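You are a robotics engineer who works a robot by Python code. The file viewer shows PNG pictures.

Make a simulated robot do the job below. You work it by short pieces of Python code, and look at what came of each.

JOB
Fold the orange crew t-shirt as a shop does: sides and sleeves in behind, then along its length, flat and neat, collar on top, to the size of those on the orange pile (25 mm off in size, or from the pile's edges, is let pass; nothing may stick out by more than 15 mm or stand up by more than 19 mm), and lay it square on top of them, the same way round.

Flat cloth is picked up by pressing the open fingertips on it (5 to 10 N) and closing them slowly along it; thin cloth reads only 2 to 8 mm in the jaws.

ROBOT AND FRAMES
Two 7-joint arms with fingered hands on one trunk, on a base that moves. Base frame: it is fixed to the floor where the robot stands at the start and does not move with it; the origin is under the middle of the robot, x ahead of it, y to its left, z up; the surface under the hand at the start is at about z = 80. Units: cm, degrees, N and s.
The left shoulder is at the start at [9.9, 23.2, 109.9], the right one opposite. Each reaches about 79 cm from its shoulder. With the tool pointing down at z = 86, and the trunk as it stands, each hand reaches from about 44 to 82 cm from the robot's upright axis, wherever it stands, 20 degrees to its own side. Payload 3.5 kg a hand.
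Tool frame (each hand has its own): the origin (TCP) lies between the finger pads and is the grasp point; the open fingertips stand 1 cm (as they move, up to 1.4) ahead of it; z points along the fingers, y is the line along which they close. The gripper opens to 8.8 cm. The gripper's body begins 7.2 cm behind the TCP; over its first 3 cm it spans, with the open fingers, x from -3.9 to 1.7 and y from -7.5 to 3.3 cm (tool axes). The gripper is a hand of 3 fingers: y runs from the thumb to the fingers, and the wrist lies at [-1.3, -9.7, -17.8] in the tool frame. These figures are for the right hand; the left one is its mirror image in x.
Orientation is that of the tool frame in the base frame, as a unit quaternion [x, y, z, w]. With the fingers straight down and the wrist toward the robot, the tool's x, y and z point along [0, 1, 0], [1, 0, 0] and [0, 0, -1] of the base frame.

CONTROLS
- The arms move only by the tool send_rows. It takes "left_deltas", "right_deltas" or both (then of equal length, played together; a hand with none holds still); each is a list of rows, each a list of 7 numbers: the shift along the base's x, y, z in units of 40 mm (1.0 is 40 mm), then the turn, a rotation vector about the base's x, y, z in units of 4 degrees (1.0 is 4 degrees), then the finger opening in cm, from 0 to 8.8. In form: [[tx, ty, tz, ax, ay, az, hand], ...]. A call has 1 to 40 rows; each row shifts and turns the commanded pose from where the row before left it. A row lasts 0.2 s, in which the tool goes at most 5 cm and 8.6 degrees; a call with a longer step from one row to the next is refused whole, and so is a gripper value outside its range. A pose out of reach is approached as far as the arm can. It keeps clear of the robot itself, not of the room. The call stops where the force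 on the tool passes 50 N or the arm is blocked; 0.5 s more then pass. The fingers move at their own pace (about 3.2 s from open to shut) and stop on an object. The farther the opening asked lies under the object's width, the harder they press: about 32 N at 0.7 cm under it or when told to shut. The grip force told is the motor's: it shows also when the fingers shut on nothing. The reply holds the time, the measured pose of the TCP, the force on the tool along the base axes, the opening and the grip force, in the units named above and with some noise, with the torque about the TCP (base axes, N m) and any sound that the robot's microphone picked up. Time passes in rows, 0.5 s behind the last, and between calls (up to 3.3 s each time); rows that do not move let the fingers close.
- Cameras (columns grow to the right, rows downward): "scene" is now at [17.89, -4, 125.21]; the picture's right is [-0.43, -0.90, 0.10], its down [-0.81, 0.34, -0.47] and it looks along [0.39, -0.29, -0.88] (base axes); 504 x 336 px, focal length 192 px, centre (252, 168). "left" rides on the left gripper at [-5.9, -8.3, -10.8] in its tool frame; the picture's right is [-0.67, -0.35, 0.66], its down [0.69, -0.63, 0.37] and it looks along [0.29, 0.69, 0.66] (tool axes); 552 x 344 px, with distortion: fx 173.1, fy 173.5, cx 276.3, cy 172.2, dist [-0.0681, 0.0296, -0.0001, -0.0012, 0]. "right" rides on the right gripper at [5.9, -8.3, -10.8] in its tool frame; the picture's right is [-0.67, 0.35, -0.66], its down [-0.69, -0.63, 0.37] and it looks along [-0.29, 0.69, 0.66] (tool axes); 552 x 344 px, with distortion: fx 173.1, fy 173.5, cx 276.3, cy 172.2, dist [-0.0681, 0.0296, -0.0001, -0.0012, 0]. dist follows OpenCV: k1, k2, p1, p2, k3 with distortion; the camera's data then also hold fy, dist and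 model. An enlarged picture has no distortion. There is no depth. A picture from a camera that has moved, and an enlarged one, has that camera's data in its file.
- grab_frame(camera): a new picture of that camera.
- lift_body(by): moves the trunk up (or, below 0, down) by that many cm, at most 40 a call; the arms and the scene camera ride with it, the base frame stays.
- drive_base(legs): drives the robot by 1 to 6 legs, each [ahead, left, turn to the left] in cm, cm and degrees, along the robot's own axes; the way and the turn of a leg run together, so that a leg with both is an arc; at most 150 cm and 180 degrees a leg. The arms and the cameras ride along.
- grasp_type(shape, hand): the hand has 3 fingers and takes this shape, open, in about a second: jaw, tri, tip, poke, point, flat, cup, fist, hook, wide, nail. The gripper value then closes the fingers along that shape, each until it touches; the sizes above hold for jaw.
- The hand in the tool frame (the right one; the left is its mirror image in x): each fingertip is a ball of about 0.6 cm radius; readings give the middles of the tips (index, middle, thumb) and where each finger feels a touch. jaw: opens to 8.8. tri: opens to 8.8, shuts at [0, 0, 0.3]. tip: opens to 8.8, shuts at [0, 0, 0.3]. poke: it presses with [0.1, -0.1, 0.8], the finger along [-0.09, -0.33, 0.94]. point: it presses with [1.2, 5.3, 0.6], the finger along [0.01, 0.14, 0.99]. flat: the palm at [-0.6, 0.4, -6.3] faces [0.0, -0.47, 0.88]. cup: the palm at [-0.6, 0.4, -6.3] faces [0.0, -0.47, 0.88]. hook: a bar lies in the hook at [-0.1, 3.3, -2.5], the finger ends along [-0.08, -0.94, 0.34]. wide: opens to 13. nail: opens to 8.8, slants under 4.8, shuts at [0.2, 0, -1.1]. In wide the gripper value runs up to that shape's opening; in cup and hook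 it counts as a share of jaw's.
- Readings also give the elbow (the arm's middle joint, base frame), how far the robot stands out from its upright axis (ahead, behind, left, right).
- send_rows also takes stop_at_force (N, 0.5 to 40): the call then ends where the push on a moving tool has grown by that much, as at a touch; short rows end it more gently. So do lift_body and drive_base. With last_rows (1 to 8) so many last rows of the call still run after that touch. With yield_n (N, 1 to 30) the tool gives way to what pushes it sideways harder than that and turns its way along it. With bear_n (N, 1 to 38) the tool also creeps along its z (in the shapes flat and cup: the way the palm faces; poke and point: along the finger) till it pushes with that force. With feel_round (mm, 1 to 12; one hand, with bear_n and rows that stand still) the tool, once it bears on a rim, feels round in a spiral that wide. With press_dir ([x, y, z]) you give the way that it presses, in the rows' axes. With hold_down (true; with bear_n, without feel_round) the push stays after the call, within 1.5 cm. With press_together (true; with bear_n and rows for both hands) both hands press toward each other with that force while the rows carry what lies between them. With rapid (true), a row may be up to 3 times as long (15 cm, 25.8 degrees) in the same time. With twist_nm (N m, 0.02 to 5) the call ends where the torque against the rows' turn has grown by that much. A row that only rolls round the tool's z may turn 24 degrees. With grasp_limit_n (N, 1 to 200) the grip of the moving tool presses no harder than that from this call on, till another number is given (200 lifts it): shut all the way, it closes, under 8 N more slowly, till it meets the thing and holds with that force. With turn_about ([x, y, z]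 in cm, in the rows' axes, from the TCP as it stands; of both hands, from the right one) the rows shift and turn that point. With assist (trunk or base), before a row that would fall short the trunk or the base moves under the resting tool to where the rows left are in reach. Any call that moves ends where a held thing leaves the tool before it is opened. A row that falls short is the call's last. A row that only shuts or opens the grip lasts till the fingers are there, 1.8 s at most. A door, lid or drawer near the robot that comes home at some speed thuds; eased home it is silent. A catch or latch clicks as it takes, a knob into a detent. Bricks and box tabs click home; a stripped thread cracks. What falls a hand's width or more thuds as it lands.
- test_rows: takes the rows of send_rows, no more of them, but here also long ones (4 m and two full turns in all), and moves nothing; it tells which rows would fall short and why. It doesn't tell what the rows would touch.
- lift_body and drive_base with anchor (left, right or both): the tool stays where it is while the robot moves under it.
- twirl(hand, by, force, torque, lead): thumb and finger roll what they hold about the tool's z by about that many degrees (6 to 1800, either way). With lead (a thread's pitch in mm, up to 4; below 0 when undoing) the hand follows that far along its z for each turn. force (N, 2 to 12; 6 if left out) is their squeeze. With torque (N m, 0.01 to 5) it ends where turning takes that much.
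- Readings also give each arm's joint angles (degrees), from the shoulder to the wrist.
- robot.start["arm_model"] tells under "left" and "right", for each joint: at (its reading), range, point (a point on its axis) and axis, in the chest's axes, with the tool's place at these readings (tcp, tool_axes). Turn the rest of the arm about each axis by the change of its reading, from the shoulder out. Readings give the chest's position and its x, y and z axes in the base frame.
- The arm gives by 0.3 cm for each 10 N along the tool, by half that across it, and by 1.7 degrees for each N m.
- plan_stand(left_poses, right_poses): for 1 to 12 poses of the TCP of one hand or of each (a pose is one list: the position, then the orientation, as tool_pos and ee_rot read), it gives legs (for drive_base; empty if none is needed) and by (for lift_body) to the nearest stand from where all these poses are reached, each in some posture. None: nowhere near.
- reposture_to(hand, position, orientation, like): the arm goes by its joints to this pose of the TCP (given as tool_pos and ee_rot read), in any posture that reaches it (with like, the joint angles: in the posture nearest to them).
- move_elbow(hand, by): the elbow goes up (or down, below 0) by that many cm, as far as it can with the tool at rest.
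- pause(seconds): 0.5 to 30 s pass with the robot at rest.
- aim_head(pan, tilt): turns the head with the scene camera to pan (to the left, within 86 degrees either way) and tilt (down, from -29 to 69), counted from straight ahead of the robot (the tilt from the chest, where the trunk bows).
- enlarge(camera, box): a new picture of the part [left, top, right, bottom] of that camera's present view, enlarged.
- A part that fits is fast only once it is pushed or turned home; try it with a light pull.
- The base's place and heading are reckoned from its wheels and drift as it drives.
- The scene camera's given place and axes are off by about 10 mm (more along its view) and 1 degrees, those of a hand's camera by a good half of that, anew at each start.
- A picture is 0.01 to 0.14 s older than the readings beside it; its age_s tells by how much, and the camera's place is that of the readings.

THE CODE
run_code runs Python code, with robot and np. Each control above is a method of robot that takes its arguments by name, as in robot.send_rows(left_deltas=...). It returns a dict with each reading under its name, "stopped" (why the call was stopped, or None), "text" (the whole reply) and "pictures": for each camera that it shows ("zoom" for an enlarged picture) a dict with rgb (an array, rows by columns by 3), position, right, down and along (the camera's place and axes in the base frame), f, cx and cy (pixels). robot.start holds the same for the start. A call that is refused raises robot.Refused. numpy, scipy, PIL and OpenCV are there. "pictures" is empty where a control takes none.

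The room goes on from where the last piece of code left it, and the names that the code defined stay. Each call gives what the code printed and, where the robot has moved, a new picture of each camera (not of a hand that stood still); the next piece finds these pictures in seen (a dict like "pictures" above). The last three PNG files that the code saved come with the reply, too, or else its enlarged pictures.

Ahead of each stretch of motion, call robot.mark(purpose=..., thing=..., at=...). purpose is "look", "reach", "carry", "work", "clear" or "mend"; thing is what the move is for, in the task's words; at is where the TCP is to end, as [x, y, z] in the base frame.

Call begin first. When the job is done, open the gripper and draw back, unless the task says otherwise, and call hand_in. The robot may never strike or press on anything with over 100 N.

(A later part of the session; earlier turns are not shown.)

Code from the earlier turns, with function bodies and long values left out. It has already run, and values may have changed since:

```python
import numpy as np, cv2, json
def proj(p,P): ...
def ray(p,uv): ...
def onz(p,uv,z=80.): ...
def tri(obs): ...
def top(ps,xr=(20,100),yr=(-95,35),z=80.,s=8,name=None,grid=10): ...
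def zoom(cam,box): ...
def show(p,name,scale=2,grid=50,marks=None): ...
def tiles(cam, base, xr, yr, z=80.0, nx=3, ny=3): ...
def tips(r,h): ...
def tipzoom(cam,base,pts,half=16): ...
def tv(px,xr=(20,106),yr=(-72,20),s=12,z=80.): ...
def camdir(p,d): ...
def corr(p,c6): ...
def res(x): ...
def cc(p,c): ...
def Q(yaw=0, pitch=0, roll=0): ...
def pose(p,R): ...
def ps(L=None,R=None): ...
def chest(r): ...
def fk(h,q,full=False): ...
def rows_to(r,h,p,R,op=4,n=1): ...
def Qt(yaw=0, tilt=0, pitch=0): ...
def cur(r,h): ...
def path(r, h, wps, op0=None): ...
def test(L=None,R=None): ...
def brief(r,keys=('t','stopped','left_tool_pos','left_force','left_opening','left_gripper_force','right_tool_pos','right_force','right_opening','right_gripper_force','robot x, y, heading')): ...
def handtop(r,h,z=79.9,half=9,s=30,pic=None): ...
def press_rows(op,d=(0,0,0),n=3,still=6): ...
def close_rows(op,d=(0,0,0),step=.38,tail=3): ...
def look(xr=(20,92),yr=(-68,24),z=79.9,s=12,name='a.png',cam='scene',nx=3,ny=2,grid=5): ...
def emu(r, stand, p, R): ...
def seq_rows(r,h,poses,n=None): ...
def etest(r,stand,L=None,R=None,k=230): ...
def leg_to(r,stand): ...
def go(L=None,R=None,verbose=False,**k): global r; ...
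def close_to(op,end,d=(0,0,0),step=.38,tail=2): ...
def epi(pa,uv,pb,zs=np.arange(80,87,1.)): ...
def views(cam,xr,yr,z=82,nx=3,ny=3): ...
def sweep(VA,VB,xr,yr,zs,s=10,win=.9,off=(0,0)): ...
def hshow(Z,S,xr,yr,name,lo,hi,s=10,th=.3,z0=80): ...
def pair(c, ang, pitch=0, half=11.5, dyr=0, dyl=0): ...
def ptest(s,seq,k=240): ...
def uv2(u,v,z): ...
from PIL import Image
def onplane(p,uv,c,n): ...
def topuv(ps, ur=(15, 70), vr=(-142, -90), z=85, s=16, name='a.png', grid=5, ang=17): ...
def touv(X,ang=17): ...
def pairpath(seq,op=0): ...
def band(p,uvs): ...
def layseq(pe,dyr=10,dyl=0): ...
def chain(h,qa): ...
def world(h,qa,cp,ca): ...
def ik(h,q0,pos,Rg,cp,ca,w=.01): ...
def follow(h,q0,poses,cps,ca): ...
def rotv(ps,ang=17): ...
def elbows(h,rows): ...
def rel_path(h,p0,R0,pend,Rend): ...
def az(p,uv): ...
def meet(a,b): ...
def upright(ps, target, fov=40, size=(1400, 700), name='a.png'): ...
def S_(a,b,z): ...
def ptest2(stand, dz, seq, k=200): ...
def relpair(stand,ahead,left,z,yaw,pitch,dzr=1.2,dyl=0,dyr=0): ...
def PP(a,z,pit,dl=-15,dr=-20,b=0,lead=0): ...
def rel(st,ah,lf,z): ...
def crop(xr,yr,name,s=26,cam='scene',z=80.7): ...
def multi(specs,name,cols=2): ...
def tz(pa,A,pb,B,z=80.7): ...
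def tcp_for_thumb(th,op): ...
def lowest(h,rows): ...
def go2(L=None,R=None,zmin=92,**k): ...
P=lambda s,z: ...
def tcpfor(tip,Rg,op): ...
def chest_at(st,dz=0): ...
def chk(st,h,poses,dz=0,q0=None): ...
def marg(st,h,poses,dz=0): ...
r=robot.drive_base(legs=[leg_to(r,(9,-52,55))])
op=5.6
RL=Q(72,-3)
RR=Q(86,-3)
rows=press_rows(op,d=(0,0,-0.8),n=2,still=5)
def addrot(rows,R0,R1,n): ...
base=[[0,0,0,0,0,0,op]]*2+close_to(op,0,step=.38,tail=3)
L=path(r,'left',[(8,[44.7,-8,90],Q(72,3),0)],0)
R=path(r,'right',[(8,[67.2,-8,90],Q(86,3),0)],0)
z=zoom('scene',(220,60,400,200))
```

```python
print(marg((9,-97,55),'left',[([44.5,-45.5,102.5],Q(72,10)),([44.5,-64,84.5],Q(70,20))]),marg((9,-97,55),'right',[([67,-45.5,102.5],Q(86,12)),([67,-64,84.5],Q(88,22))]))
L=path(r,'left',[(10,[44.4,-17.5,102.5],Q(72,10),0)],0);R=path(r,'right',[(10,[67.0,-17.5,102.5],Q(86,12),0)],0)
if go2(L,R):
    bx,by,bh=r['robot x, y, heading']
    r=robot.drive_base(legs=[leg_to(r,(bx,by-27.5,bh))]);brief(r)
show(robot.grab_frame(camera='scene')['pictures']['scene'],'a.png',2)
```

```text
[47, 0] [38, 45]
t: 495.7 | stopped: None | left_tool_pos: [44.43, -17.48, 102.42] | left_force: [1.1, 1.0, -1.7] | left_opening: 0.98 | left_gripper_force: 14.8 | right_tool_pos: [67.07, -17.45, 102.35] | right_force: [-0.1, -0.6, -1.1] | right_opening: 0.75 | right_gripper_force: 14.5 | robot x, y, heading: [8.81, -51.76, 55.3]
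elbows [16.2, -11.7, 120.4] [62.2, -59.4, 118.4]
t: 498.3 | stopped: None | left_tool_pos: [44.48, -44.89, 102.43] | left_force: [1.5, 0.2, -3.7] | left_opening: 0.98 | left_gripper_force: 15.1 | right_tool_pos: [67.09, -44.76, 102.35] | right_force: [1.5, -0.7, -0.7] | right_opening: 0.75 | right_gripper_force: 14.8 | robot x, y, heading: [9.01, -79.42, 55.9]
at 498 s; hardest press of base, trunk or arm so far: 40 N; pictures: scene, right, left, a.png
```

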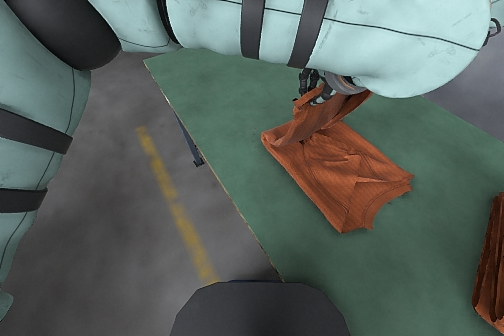

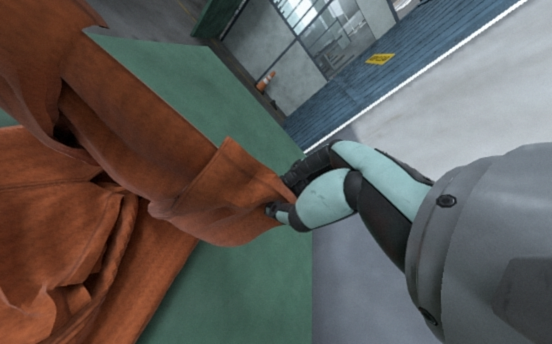

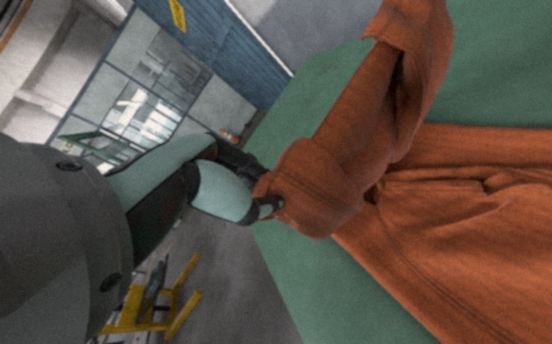

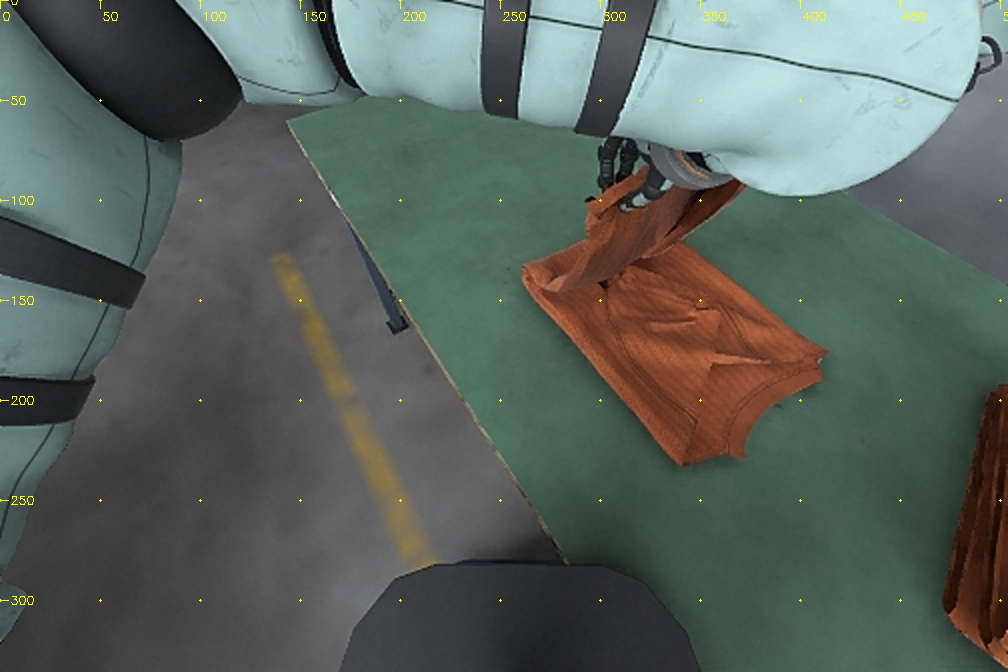

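```python
r=robot.drive_base(legs=[leg_to(r,(9,-97.5,55.5))],anchor='both');brief(r);print(r['left_elbow'],r['right_elbow'],r['left_joint angles'],r['right_joint angles'])
V=look(xr=(34,78),yr=(-78,-24),z=80.7,s=20,name='a.png')
z=zoom('scene',(215,70,395,200));Image.fromarray(z['rgb']).resize((1170,845)).save('b.png')
```

```text
t: 506.3 | stopped: None | left_tool_pos: [44.56, -45.3, 102.42] | left_force: [-1.4, -0.5, -1.4] | left_opening: 0.98 | left_gripper_force: 14.6 | right_tool_pos: [67.26, -45.17, 102.34] | right_force: [0.0, 0.0, -0.2] | right_opening: 0.75 | right_gripper_force: 15.0 | robot x, y, heading: [8.58, -97.82, 54.8]
[11.3, -51.3, 114.4] [57.5, -85.8, 115.1] [108.2, 30.9, -68.2, 80.1, 89.3, -117.2, 123.9] [106.4, 47.5, -80.6, 45.4, 125.4, -54.3, -0.3]
at 507 s; hardest press of base, trunk or arm so far: 40 N; pictures: scene, right, left, a.png, b.png
```

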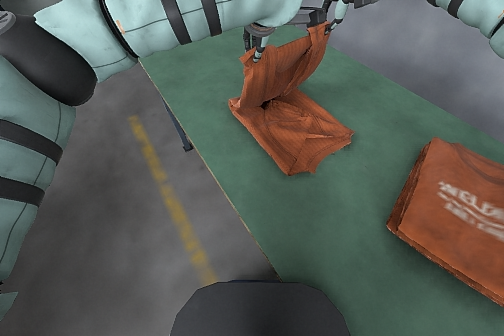

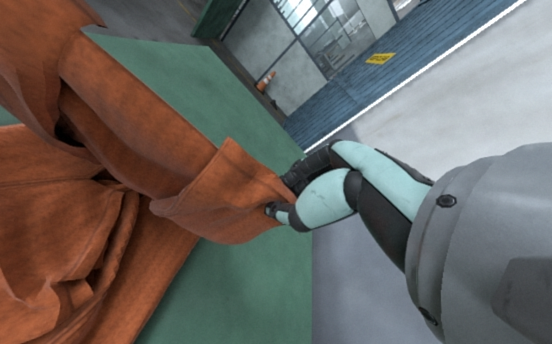

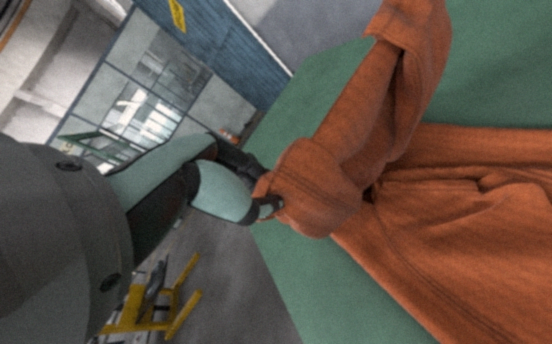

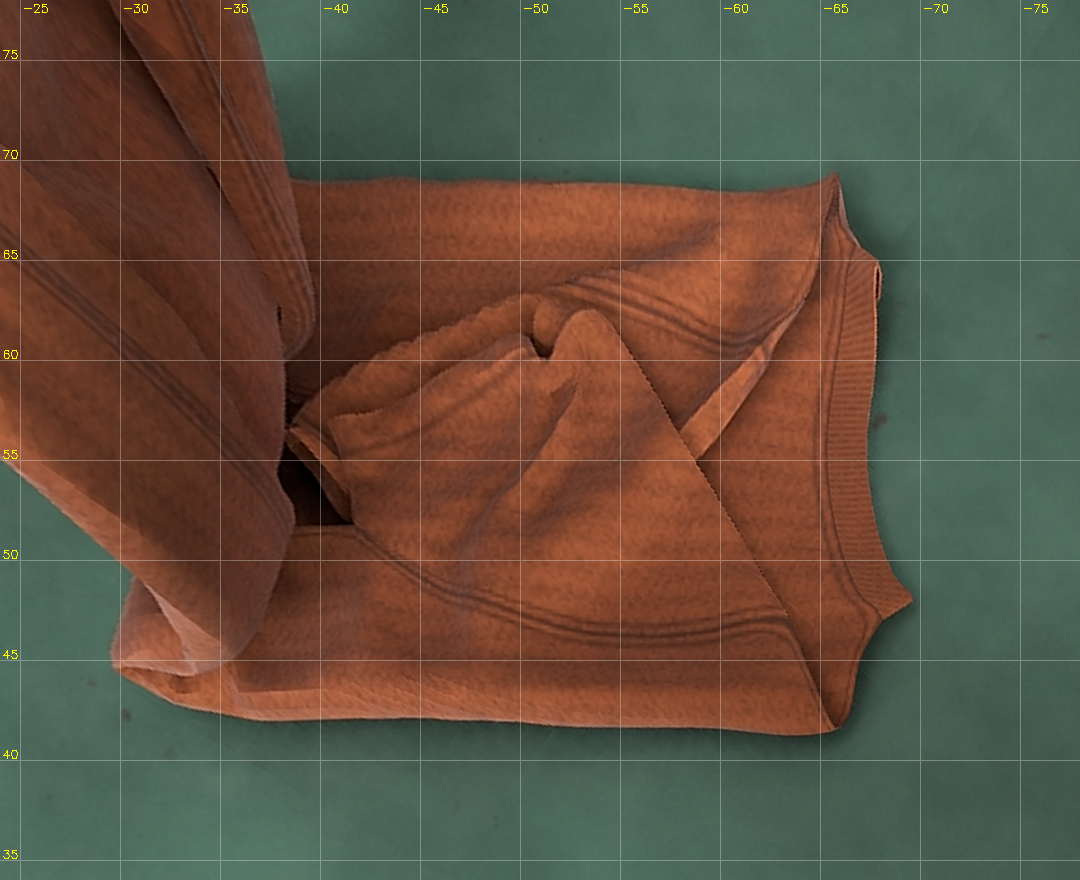

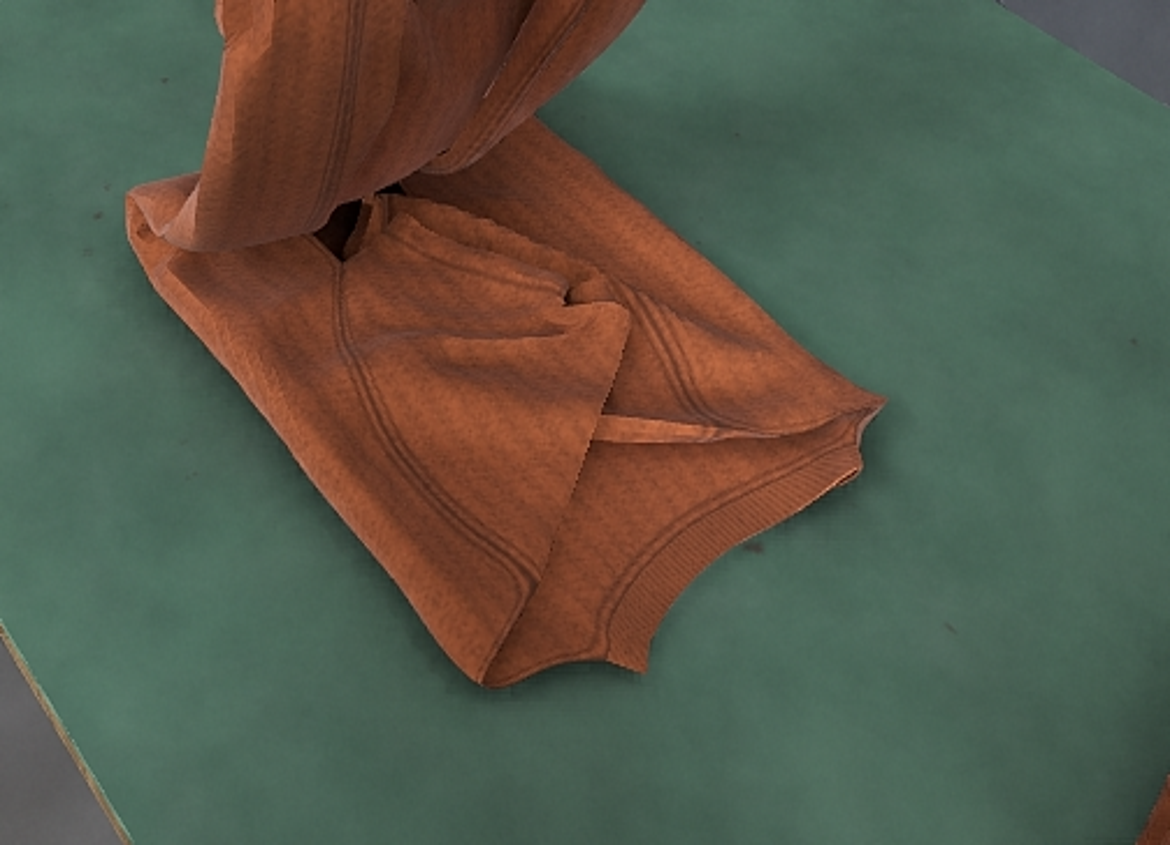

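```python
L=path(r,'left',[(8,[44.1,-55,94],Q(72,14),0),(17,[43.7,-63.6,84.0],Q(70,16),0)],0)
R=path(r,'right',[(8,[66.8,-55,94],Q(88,18),0),(17,[66.4,-63.6,84.0],Q(90,24),0)],0)
test(L,R);elbows('left',L);elbows('right',R)
robot.mark(purpose='work',thing='hem half of the orange t-shirt',at=[66.4,-63.6,84])
go2(L,R);print(r['left_joint angles'],r['right_joint angles'])
V=look(xr=(34,78),yr=(-78,-24),z=81.7,s=20,name='a.png')
z=zoom('scene',(215,70,395,200));Image.fromarray(z['rgb']).resize((1170,845)).save('b.png')
```

```text
every row is in reach
left fingertips at the last pose, as now bent (base frame): [[44.5, -62.8, 84.0], [43.2, -62.4, 84.0], [43.6, -64.1, 83.8]]
right fingertips at the last pose, as now bent (base frame): [[65.9, -62.8, 84.1], [67.3, -62.8, 84.1], [66.3, -64.2, 83.7]]
left lowest elbow [ 18.4 -56.9 106.7] lowest wrist [ 37.7 -76.5  98.4]
right lowest elbow [  63.7 -105.8  107.6] lowest wrist [ 67.6 -79.7  96.3]
t: 510.4 | stopped: None | left_tool_pos: [43.68, -63.58, 83.99] | left_force: [1.3, 0.5, -1.8] | left_opening: 0.98 | left_gripper_force: 14.5 | right_tool_pos: [66.48, -63.73, 83.99] | right_force: [-0.5, 0.0, 0.7] | right_opening: 0.7 | right_gripper_force: 15.0 | robot x, y, heading: [8.58, -97.81, 54.8]
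elbows [18.2, -56.9, 107.2] [63.6, -106.2, 108.0]
[102.4, 11.1, -90.5, 96.5, 88.2, -129.9, 170.6] [69.4, 81.3, -75.8, 97.8, 106.4, -7.0, -15.6]
at 511 s; hardest press of base, trunk or arm so far: 40 N; pictures: scene, right, left, a.png, b.png
```

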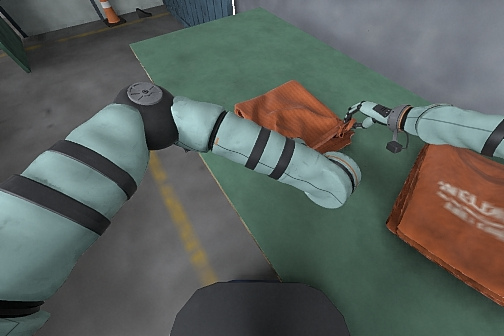

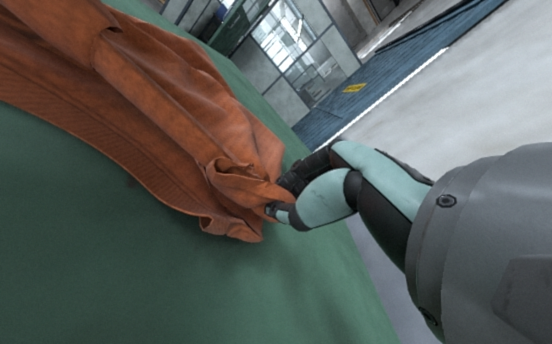

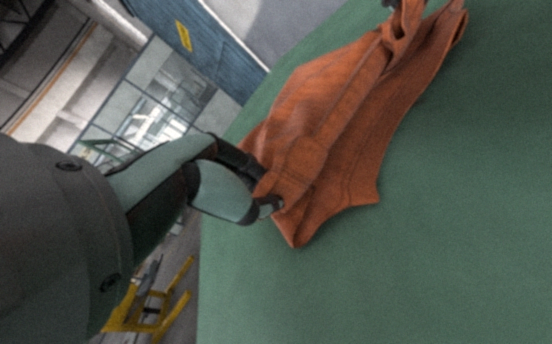

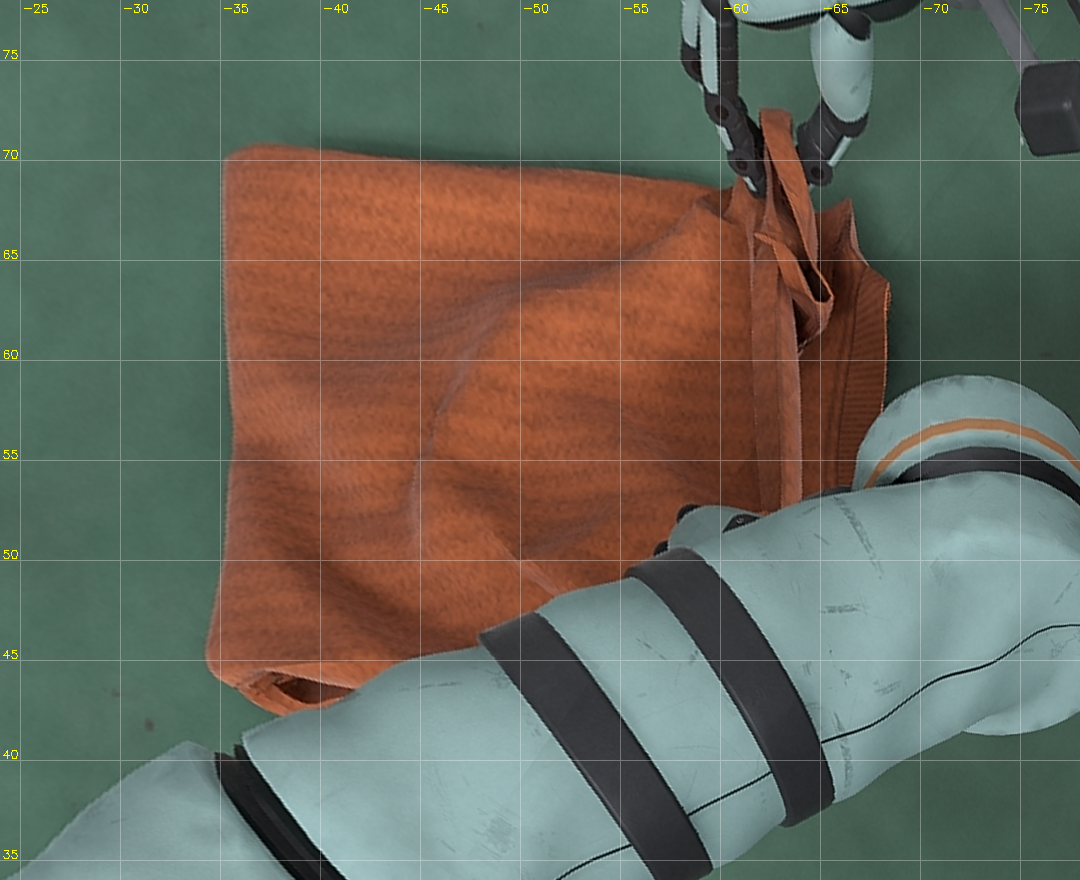

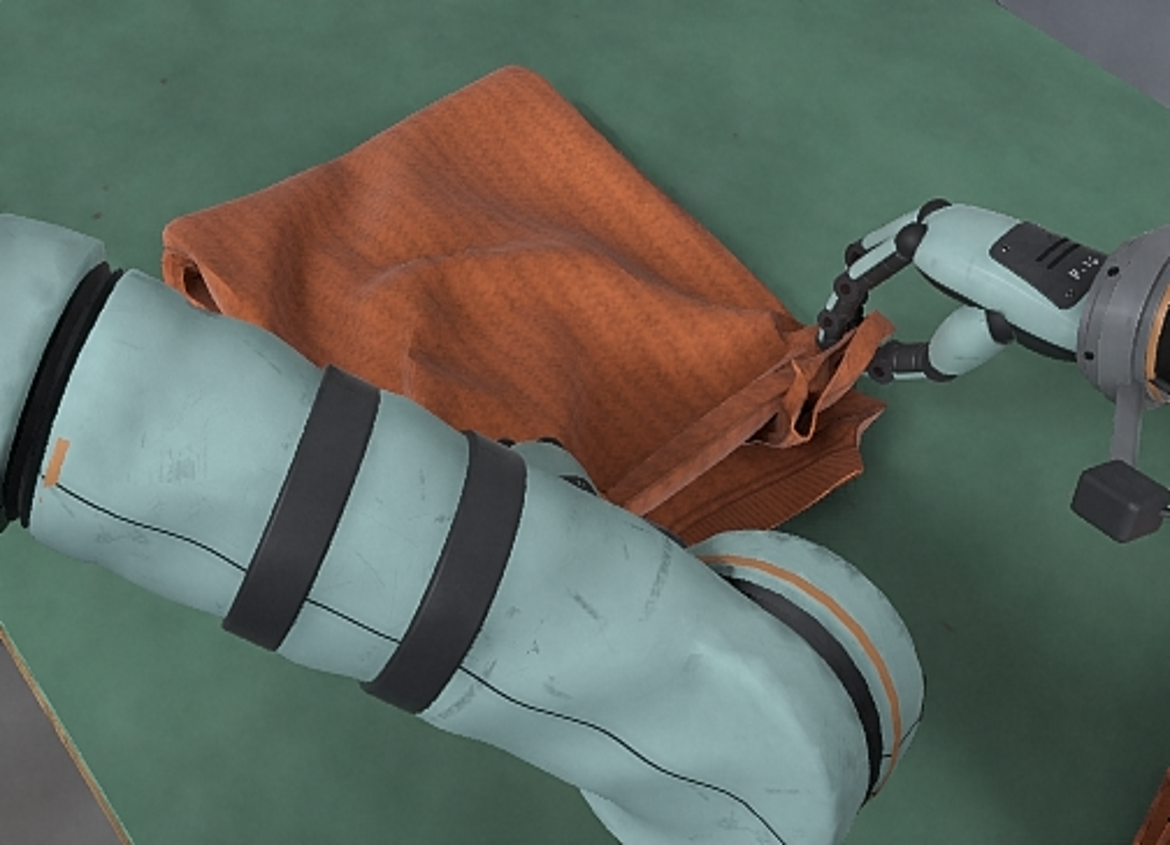

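```python
xr=(36,74);yr=(-72,-32)
VB=views('right',xr,yr,z=82,nx=4,ny=4);VL=views('left',xr,yr,z=82,nx=4,ny=4);VA=views('scene',xr,yr,z=82)
pR=cc(robot.grab_frame(camera='right')['pictures']['right'],'right');pL=cc(robot.grab_frame(camera='left')['pictures']['left'],'left')
print(pR['position'],pL['position'])
uR=upright([pR]+VB,[58,-58,82],fov=85,name='a.png',size=(1400,800));uL=upright([pL]+VL,[52,-58,82],fov=85,name='b.png',size=(1400,800))
```

```text
[ 60.38850654 -76.551996    90.64922579] [ 45.33570763 -76.31535584  91.94902746]
at 511 s; hardest press of base, trunk or arm so far: 40 N; pictures: a.png, b.png
```

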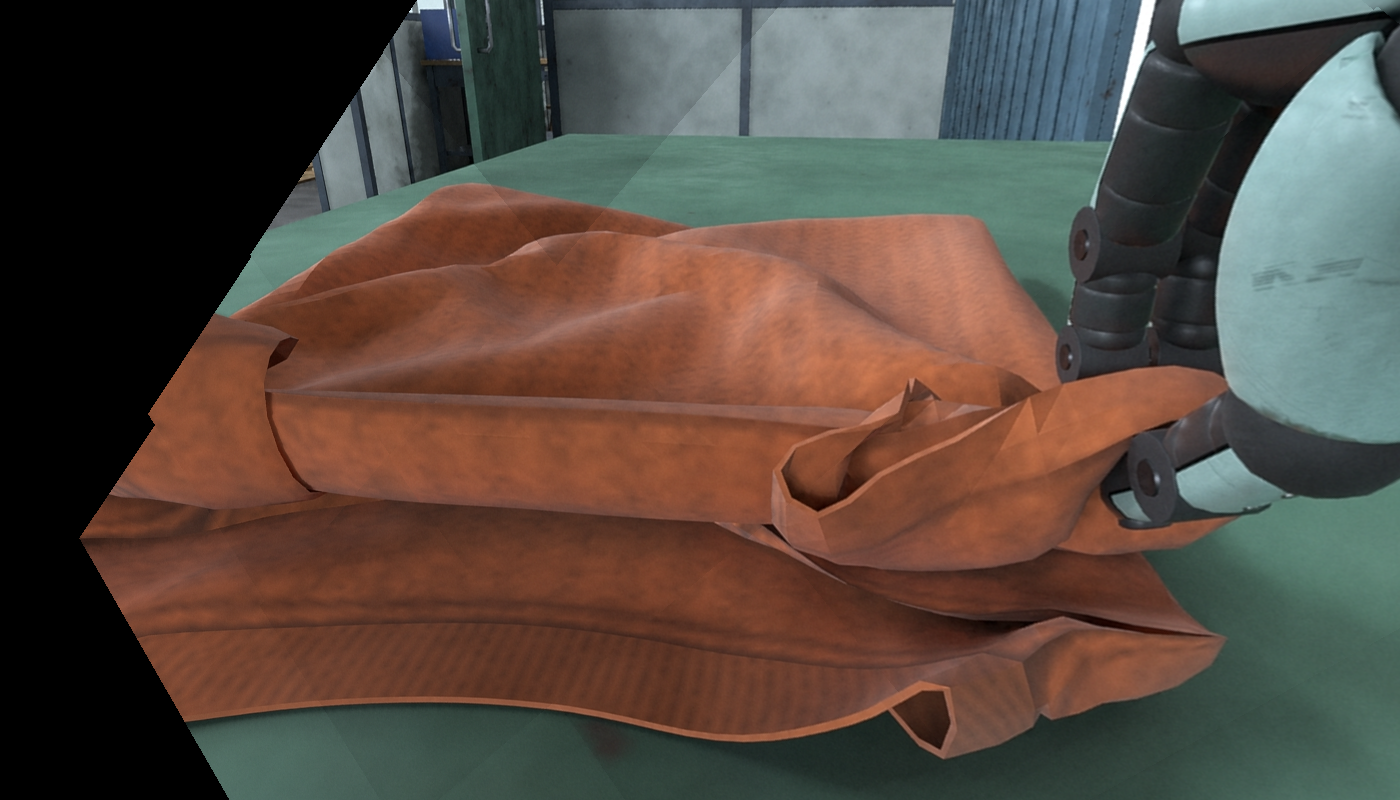

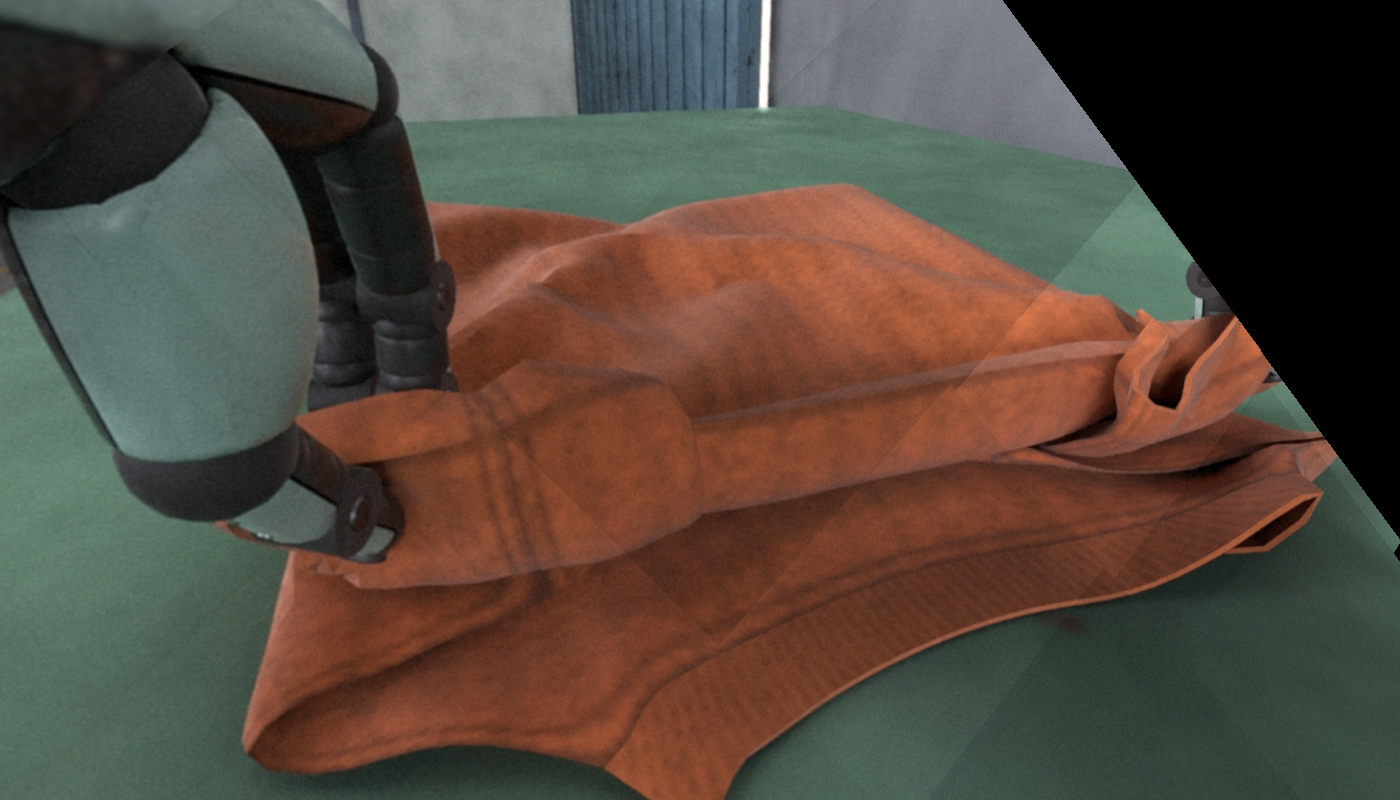

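```python
zz=zoom('scene',(215,70,395,200));
sc=cc(zz,'scene');k=1170/zz['rgb'].shape[1]
for nm,a,b in(('far corner',(886,403),(1225,637)),('far collar tip',(861,470),(945,755))):
    print(nm,tri([(sc,np.array(a)/k),(uR,b)]))
print('near corner',onz(uL,(248,748),81.3),onz(uL,(248,748),80.5),'near edge',onz(uL,(450,746),80.3),onz(uL,(605,768),80.3))
op=5.4
def keepfing(h,Rg,op,z,dxy=(0,0)):
    p,R0=cur(r,h);f=p+R0.apply(np.mean(r[h+'_fingertips'][:2],0)*[0,1,1])
    t=f-Rg.apply([0,op/2+.65,.35]);t[2]=z;t[:2]+=dxy;return t
RL=Q(72,7);RR=Q(90,8)
PL=keepfing('left',RL,op,83.6);PR=keepfing('right',RR,op,83.8);print(PL,PR,PL+RL.apply([0,-op/2-.65,.25]),PR+RR.apply([0,-op/2-.65,.25]))
```

```text
far corner (array([ 65.86932663, -67.95187121,  83.05088811]), [0.66, 0.66])
far collar tip (array([ 62.32489472, -69.54043501,  82.01331318]), [0.58, 0.58])
near corner [ 41.34668277 -65.86101028  81.3       ] [ 41.04701035 -65.07563561  80.5       ] near edge [ 44.33922504 -66.06050946  80.3       ] [ 46.82254793 -67.43489793  80.3       ]
[ 43.01588489 -65.74164163  83.6       ] [ 66.4796319  -66.20300985  83.8       ] [ 41.99780916 -68.87495655  82.94360116] [ 66.4796319  -69.4856146   83.08620309]
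at 511 s; hardest press of base, trunk or arm so far: 40 N; pictures: 1547_zoom.png
```

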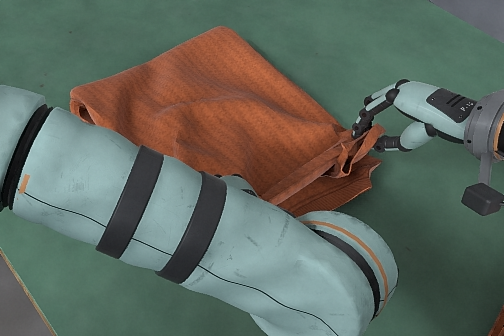

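```python
p,Rg=cur(r,'right');tips=[p+Rg.apply(t) for t in r['right_fingertips']]
z2=cc(zoom('scene',(320,95,380,155)),'scene')
show(z2,'a.png',3,grid=50,marks=proj(z2,np.array(tips)))
show(uR,'b.png',1,grid=0,marks=proj(uR,np.array(tips)))
for z in(80,81,82,83): print(z,onz(uR,(1225,637),z).round(1),onz(sc,np.array((886,403))/k,z).round(1),'| tip',onz(uR,(945,755),z).round(1),onz(sc,np.array((861,470))/k,z).round(1))
print('spot',onz(uR,(600,740),79.85),onz(uL,(1062,622),79.85))
```

```text
80 [ 69.2 -63.5  80. ] [ 68.2 -67.2  80. ] | tip [ 63.3 -67.1  80. ] [ 63.6 -69.4  80. ]
81 [ 68.4 -64.7  81. ] [ 67.1 -67.6  81. ] | tip [ 63. -68.  81.] [ 62.6 -69.7  81. ]
82 [ 67.6 -66.   82. ] [ 66.  -67.9  82. ] | tip [ 62.7 -68.9  82. ] [ 61.7 -70.   82. ]
83 [ 66.7 -67.2  83. ] [ 65.  -68.2  83. ] | tip [ 62.5 -69.8  83. ] [ 60.7 -70.2  83. ]
spot [ 57.47942491 -67.39731892  79.85      ] [ 57.28535395 -66.9753546   79.85      ]
at 511 s; hardest press of base, trunk or arm so far: 40 N; pictures: a.png, b.png
```

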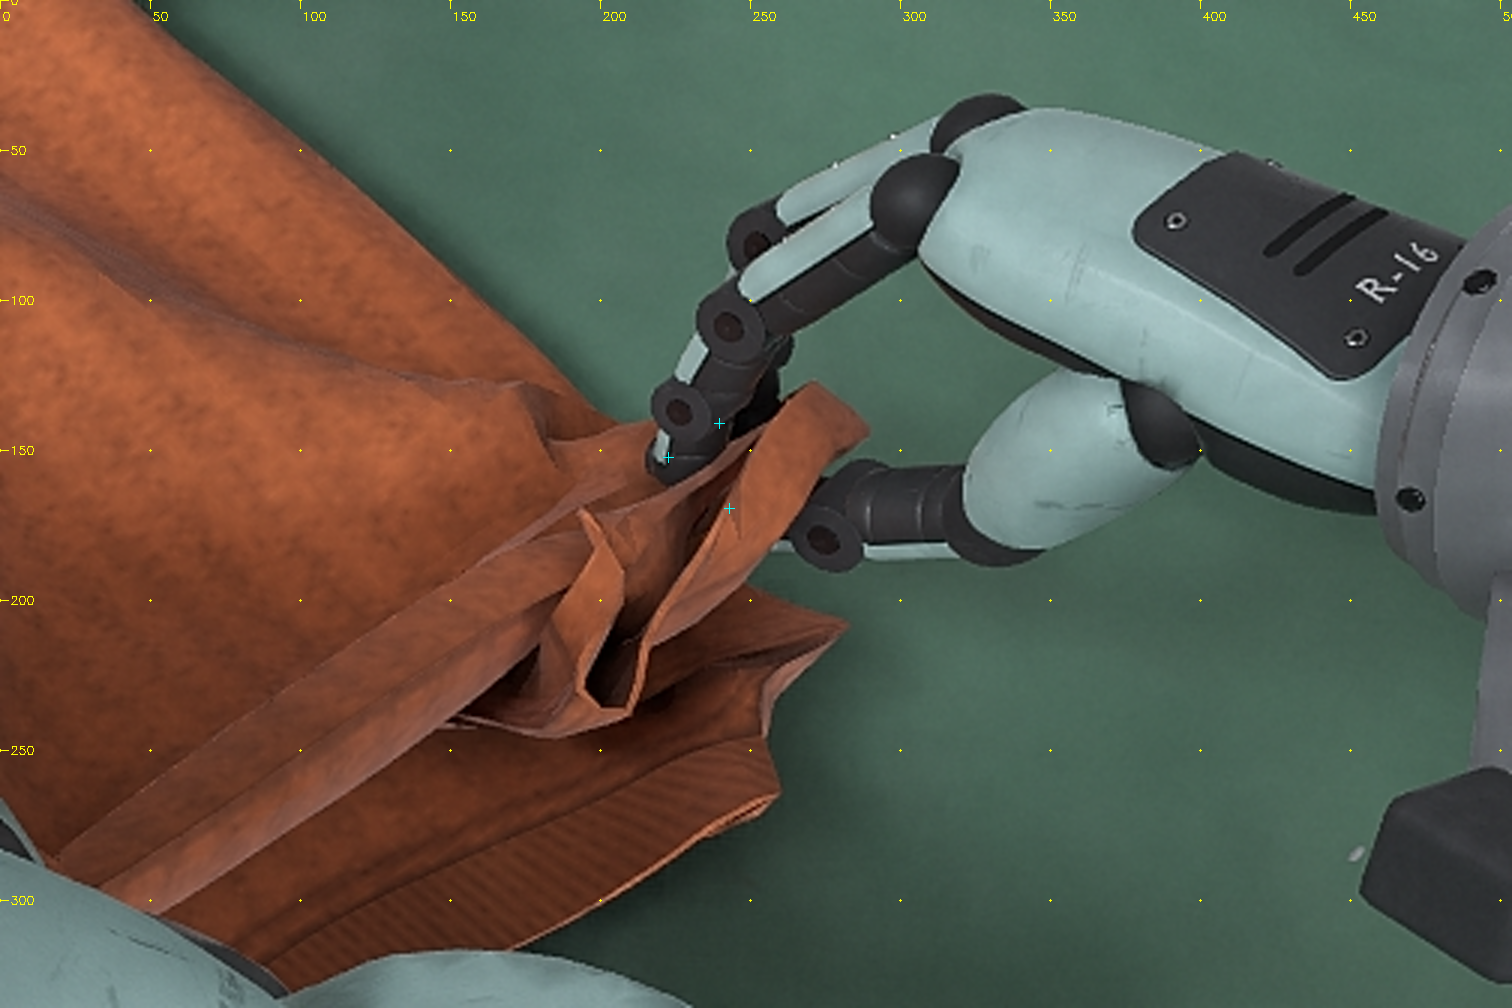

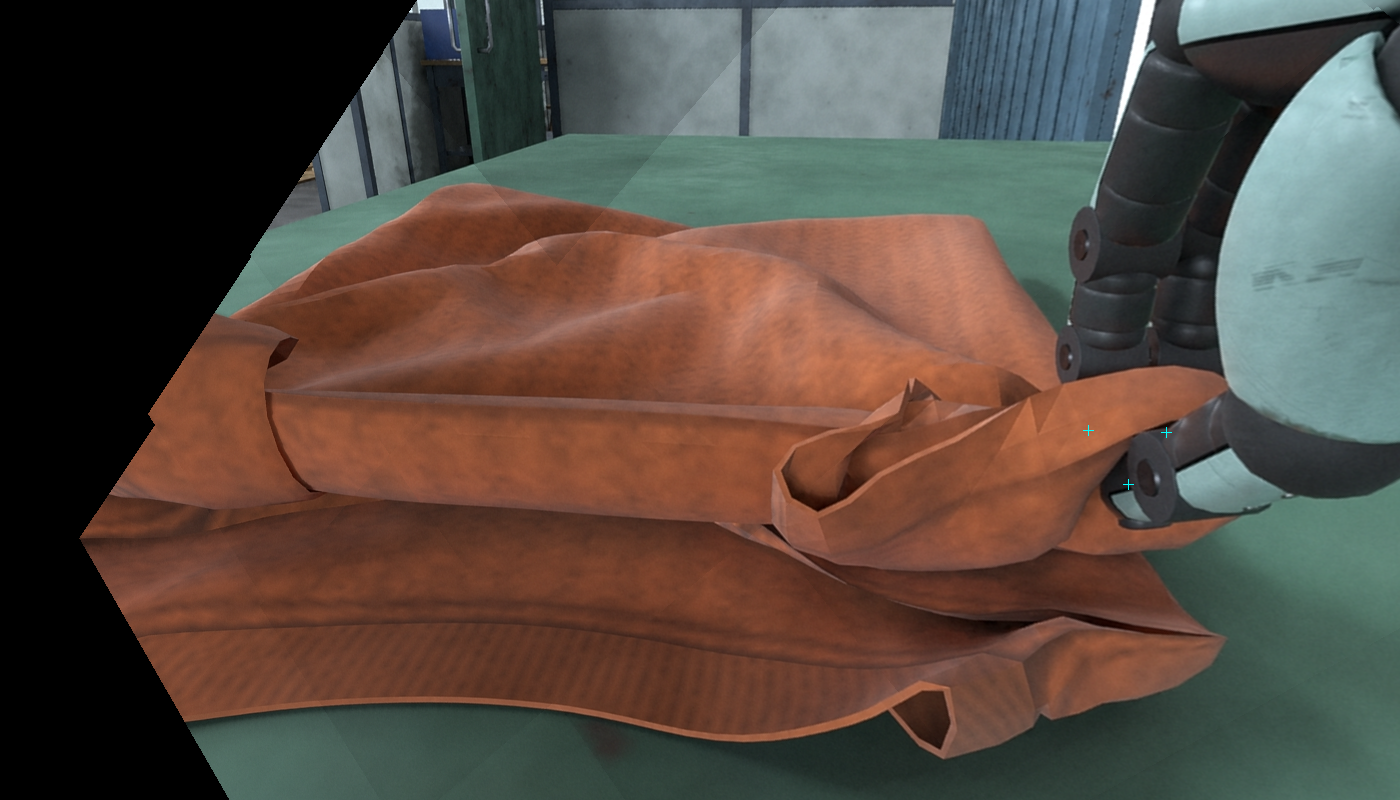

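```python
for nm,a,b in(('far corner',(846/3,626/3),(1225,637)),('notch',(767/3,737/3),(1040,712)),('far collar tip',(779/3,797/3),(945,755)),('hem flap loop',(630/3,712/3),(820,512))):
    print(nm,tri([(z2,a),(uR,b)]))
```

```text
far corner (array([ 66.95114641, -66.84785992,  82.6932661 ]), [0.03, 0.03])
notch (array([ 64.38953039, -67.60134705,  81.83966836]), [0.15, 0.15])
far collar tip (array([ 62.78608919, -68.91549008,  82.41037519]), [0.27, 0.27])
hem flap loop (array([ 60.90885706, -66.47651248,  84.09456264]), [0.07, 0.07])
at 511 s; hardest press of base, trunk or arm so far: 40 N; pictures: none, as the robot has not moved
```

```python
PL=np.array([43.3,-65.6,83.7]);PR=np.array([65.7,-66.3,84.4])
robot.mark(purpose='reach',thing='open end of the folded orange t-shirt',at=[65.7,-66.3,81.5])
L=path(r,'left',[(10,PL,RL,op),(12,PL,RL,op)],1.0);R=path(r,'right',[(10,PR,RR,op),(12,PR,RR,op)],0.8)
go2(L,R)
def handviews(tl=(50,-60,82),tr=(60,-60,82),fov=85,xr=(36,74),yr=(-74,-32),z=82,names=('a.png','b.png')):
    out=[]
    for h,t,n in(('right',tr,names[0]),('left',tl,names[1])):
        V=views(h,xr,yr,z=z,nx=4,ny=4);p=cc(robot.grab_frame(camera=h)['pictures'][h],h)
        out.append(upright([p]+V,t,fov=fov,name=n,size=(1400,800)))
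    return out
uR,uL=handviews()
z=zoom('scene',(215,70,395,190));Image.fromarray(z['rgb']).resize((1260,840)).save('c.png')
```

```text
t: 513.2 | stopped: None | left_tool_pos: [43.27, -65.65, 83.76] | left_force: [-0.1, 0.0, -1.2] | left_opening: 5.5 | left_gripper_force: 0.0 | right_tool_pos: [65.54, -66.26, 84.44] | right_force: [1.4, 0.2, -1.6] | right_opening: 5.25 | right_gripper_force: 0.0 | robot x, y, heading: [8.58, -97.81, 54.8]
elbows [18.2, -57.0, 106.8] [63.5, -105.0, 112.2]
at 513 s; hardest press of base, trunk or arm so far: 40 N; pictures: scene, right, left, a.png, b.png, c.png
```

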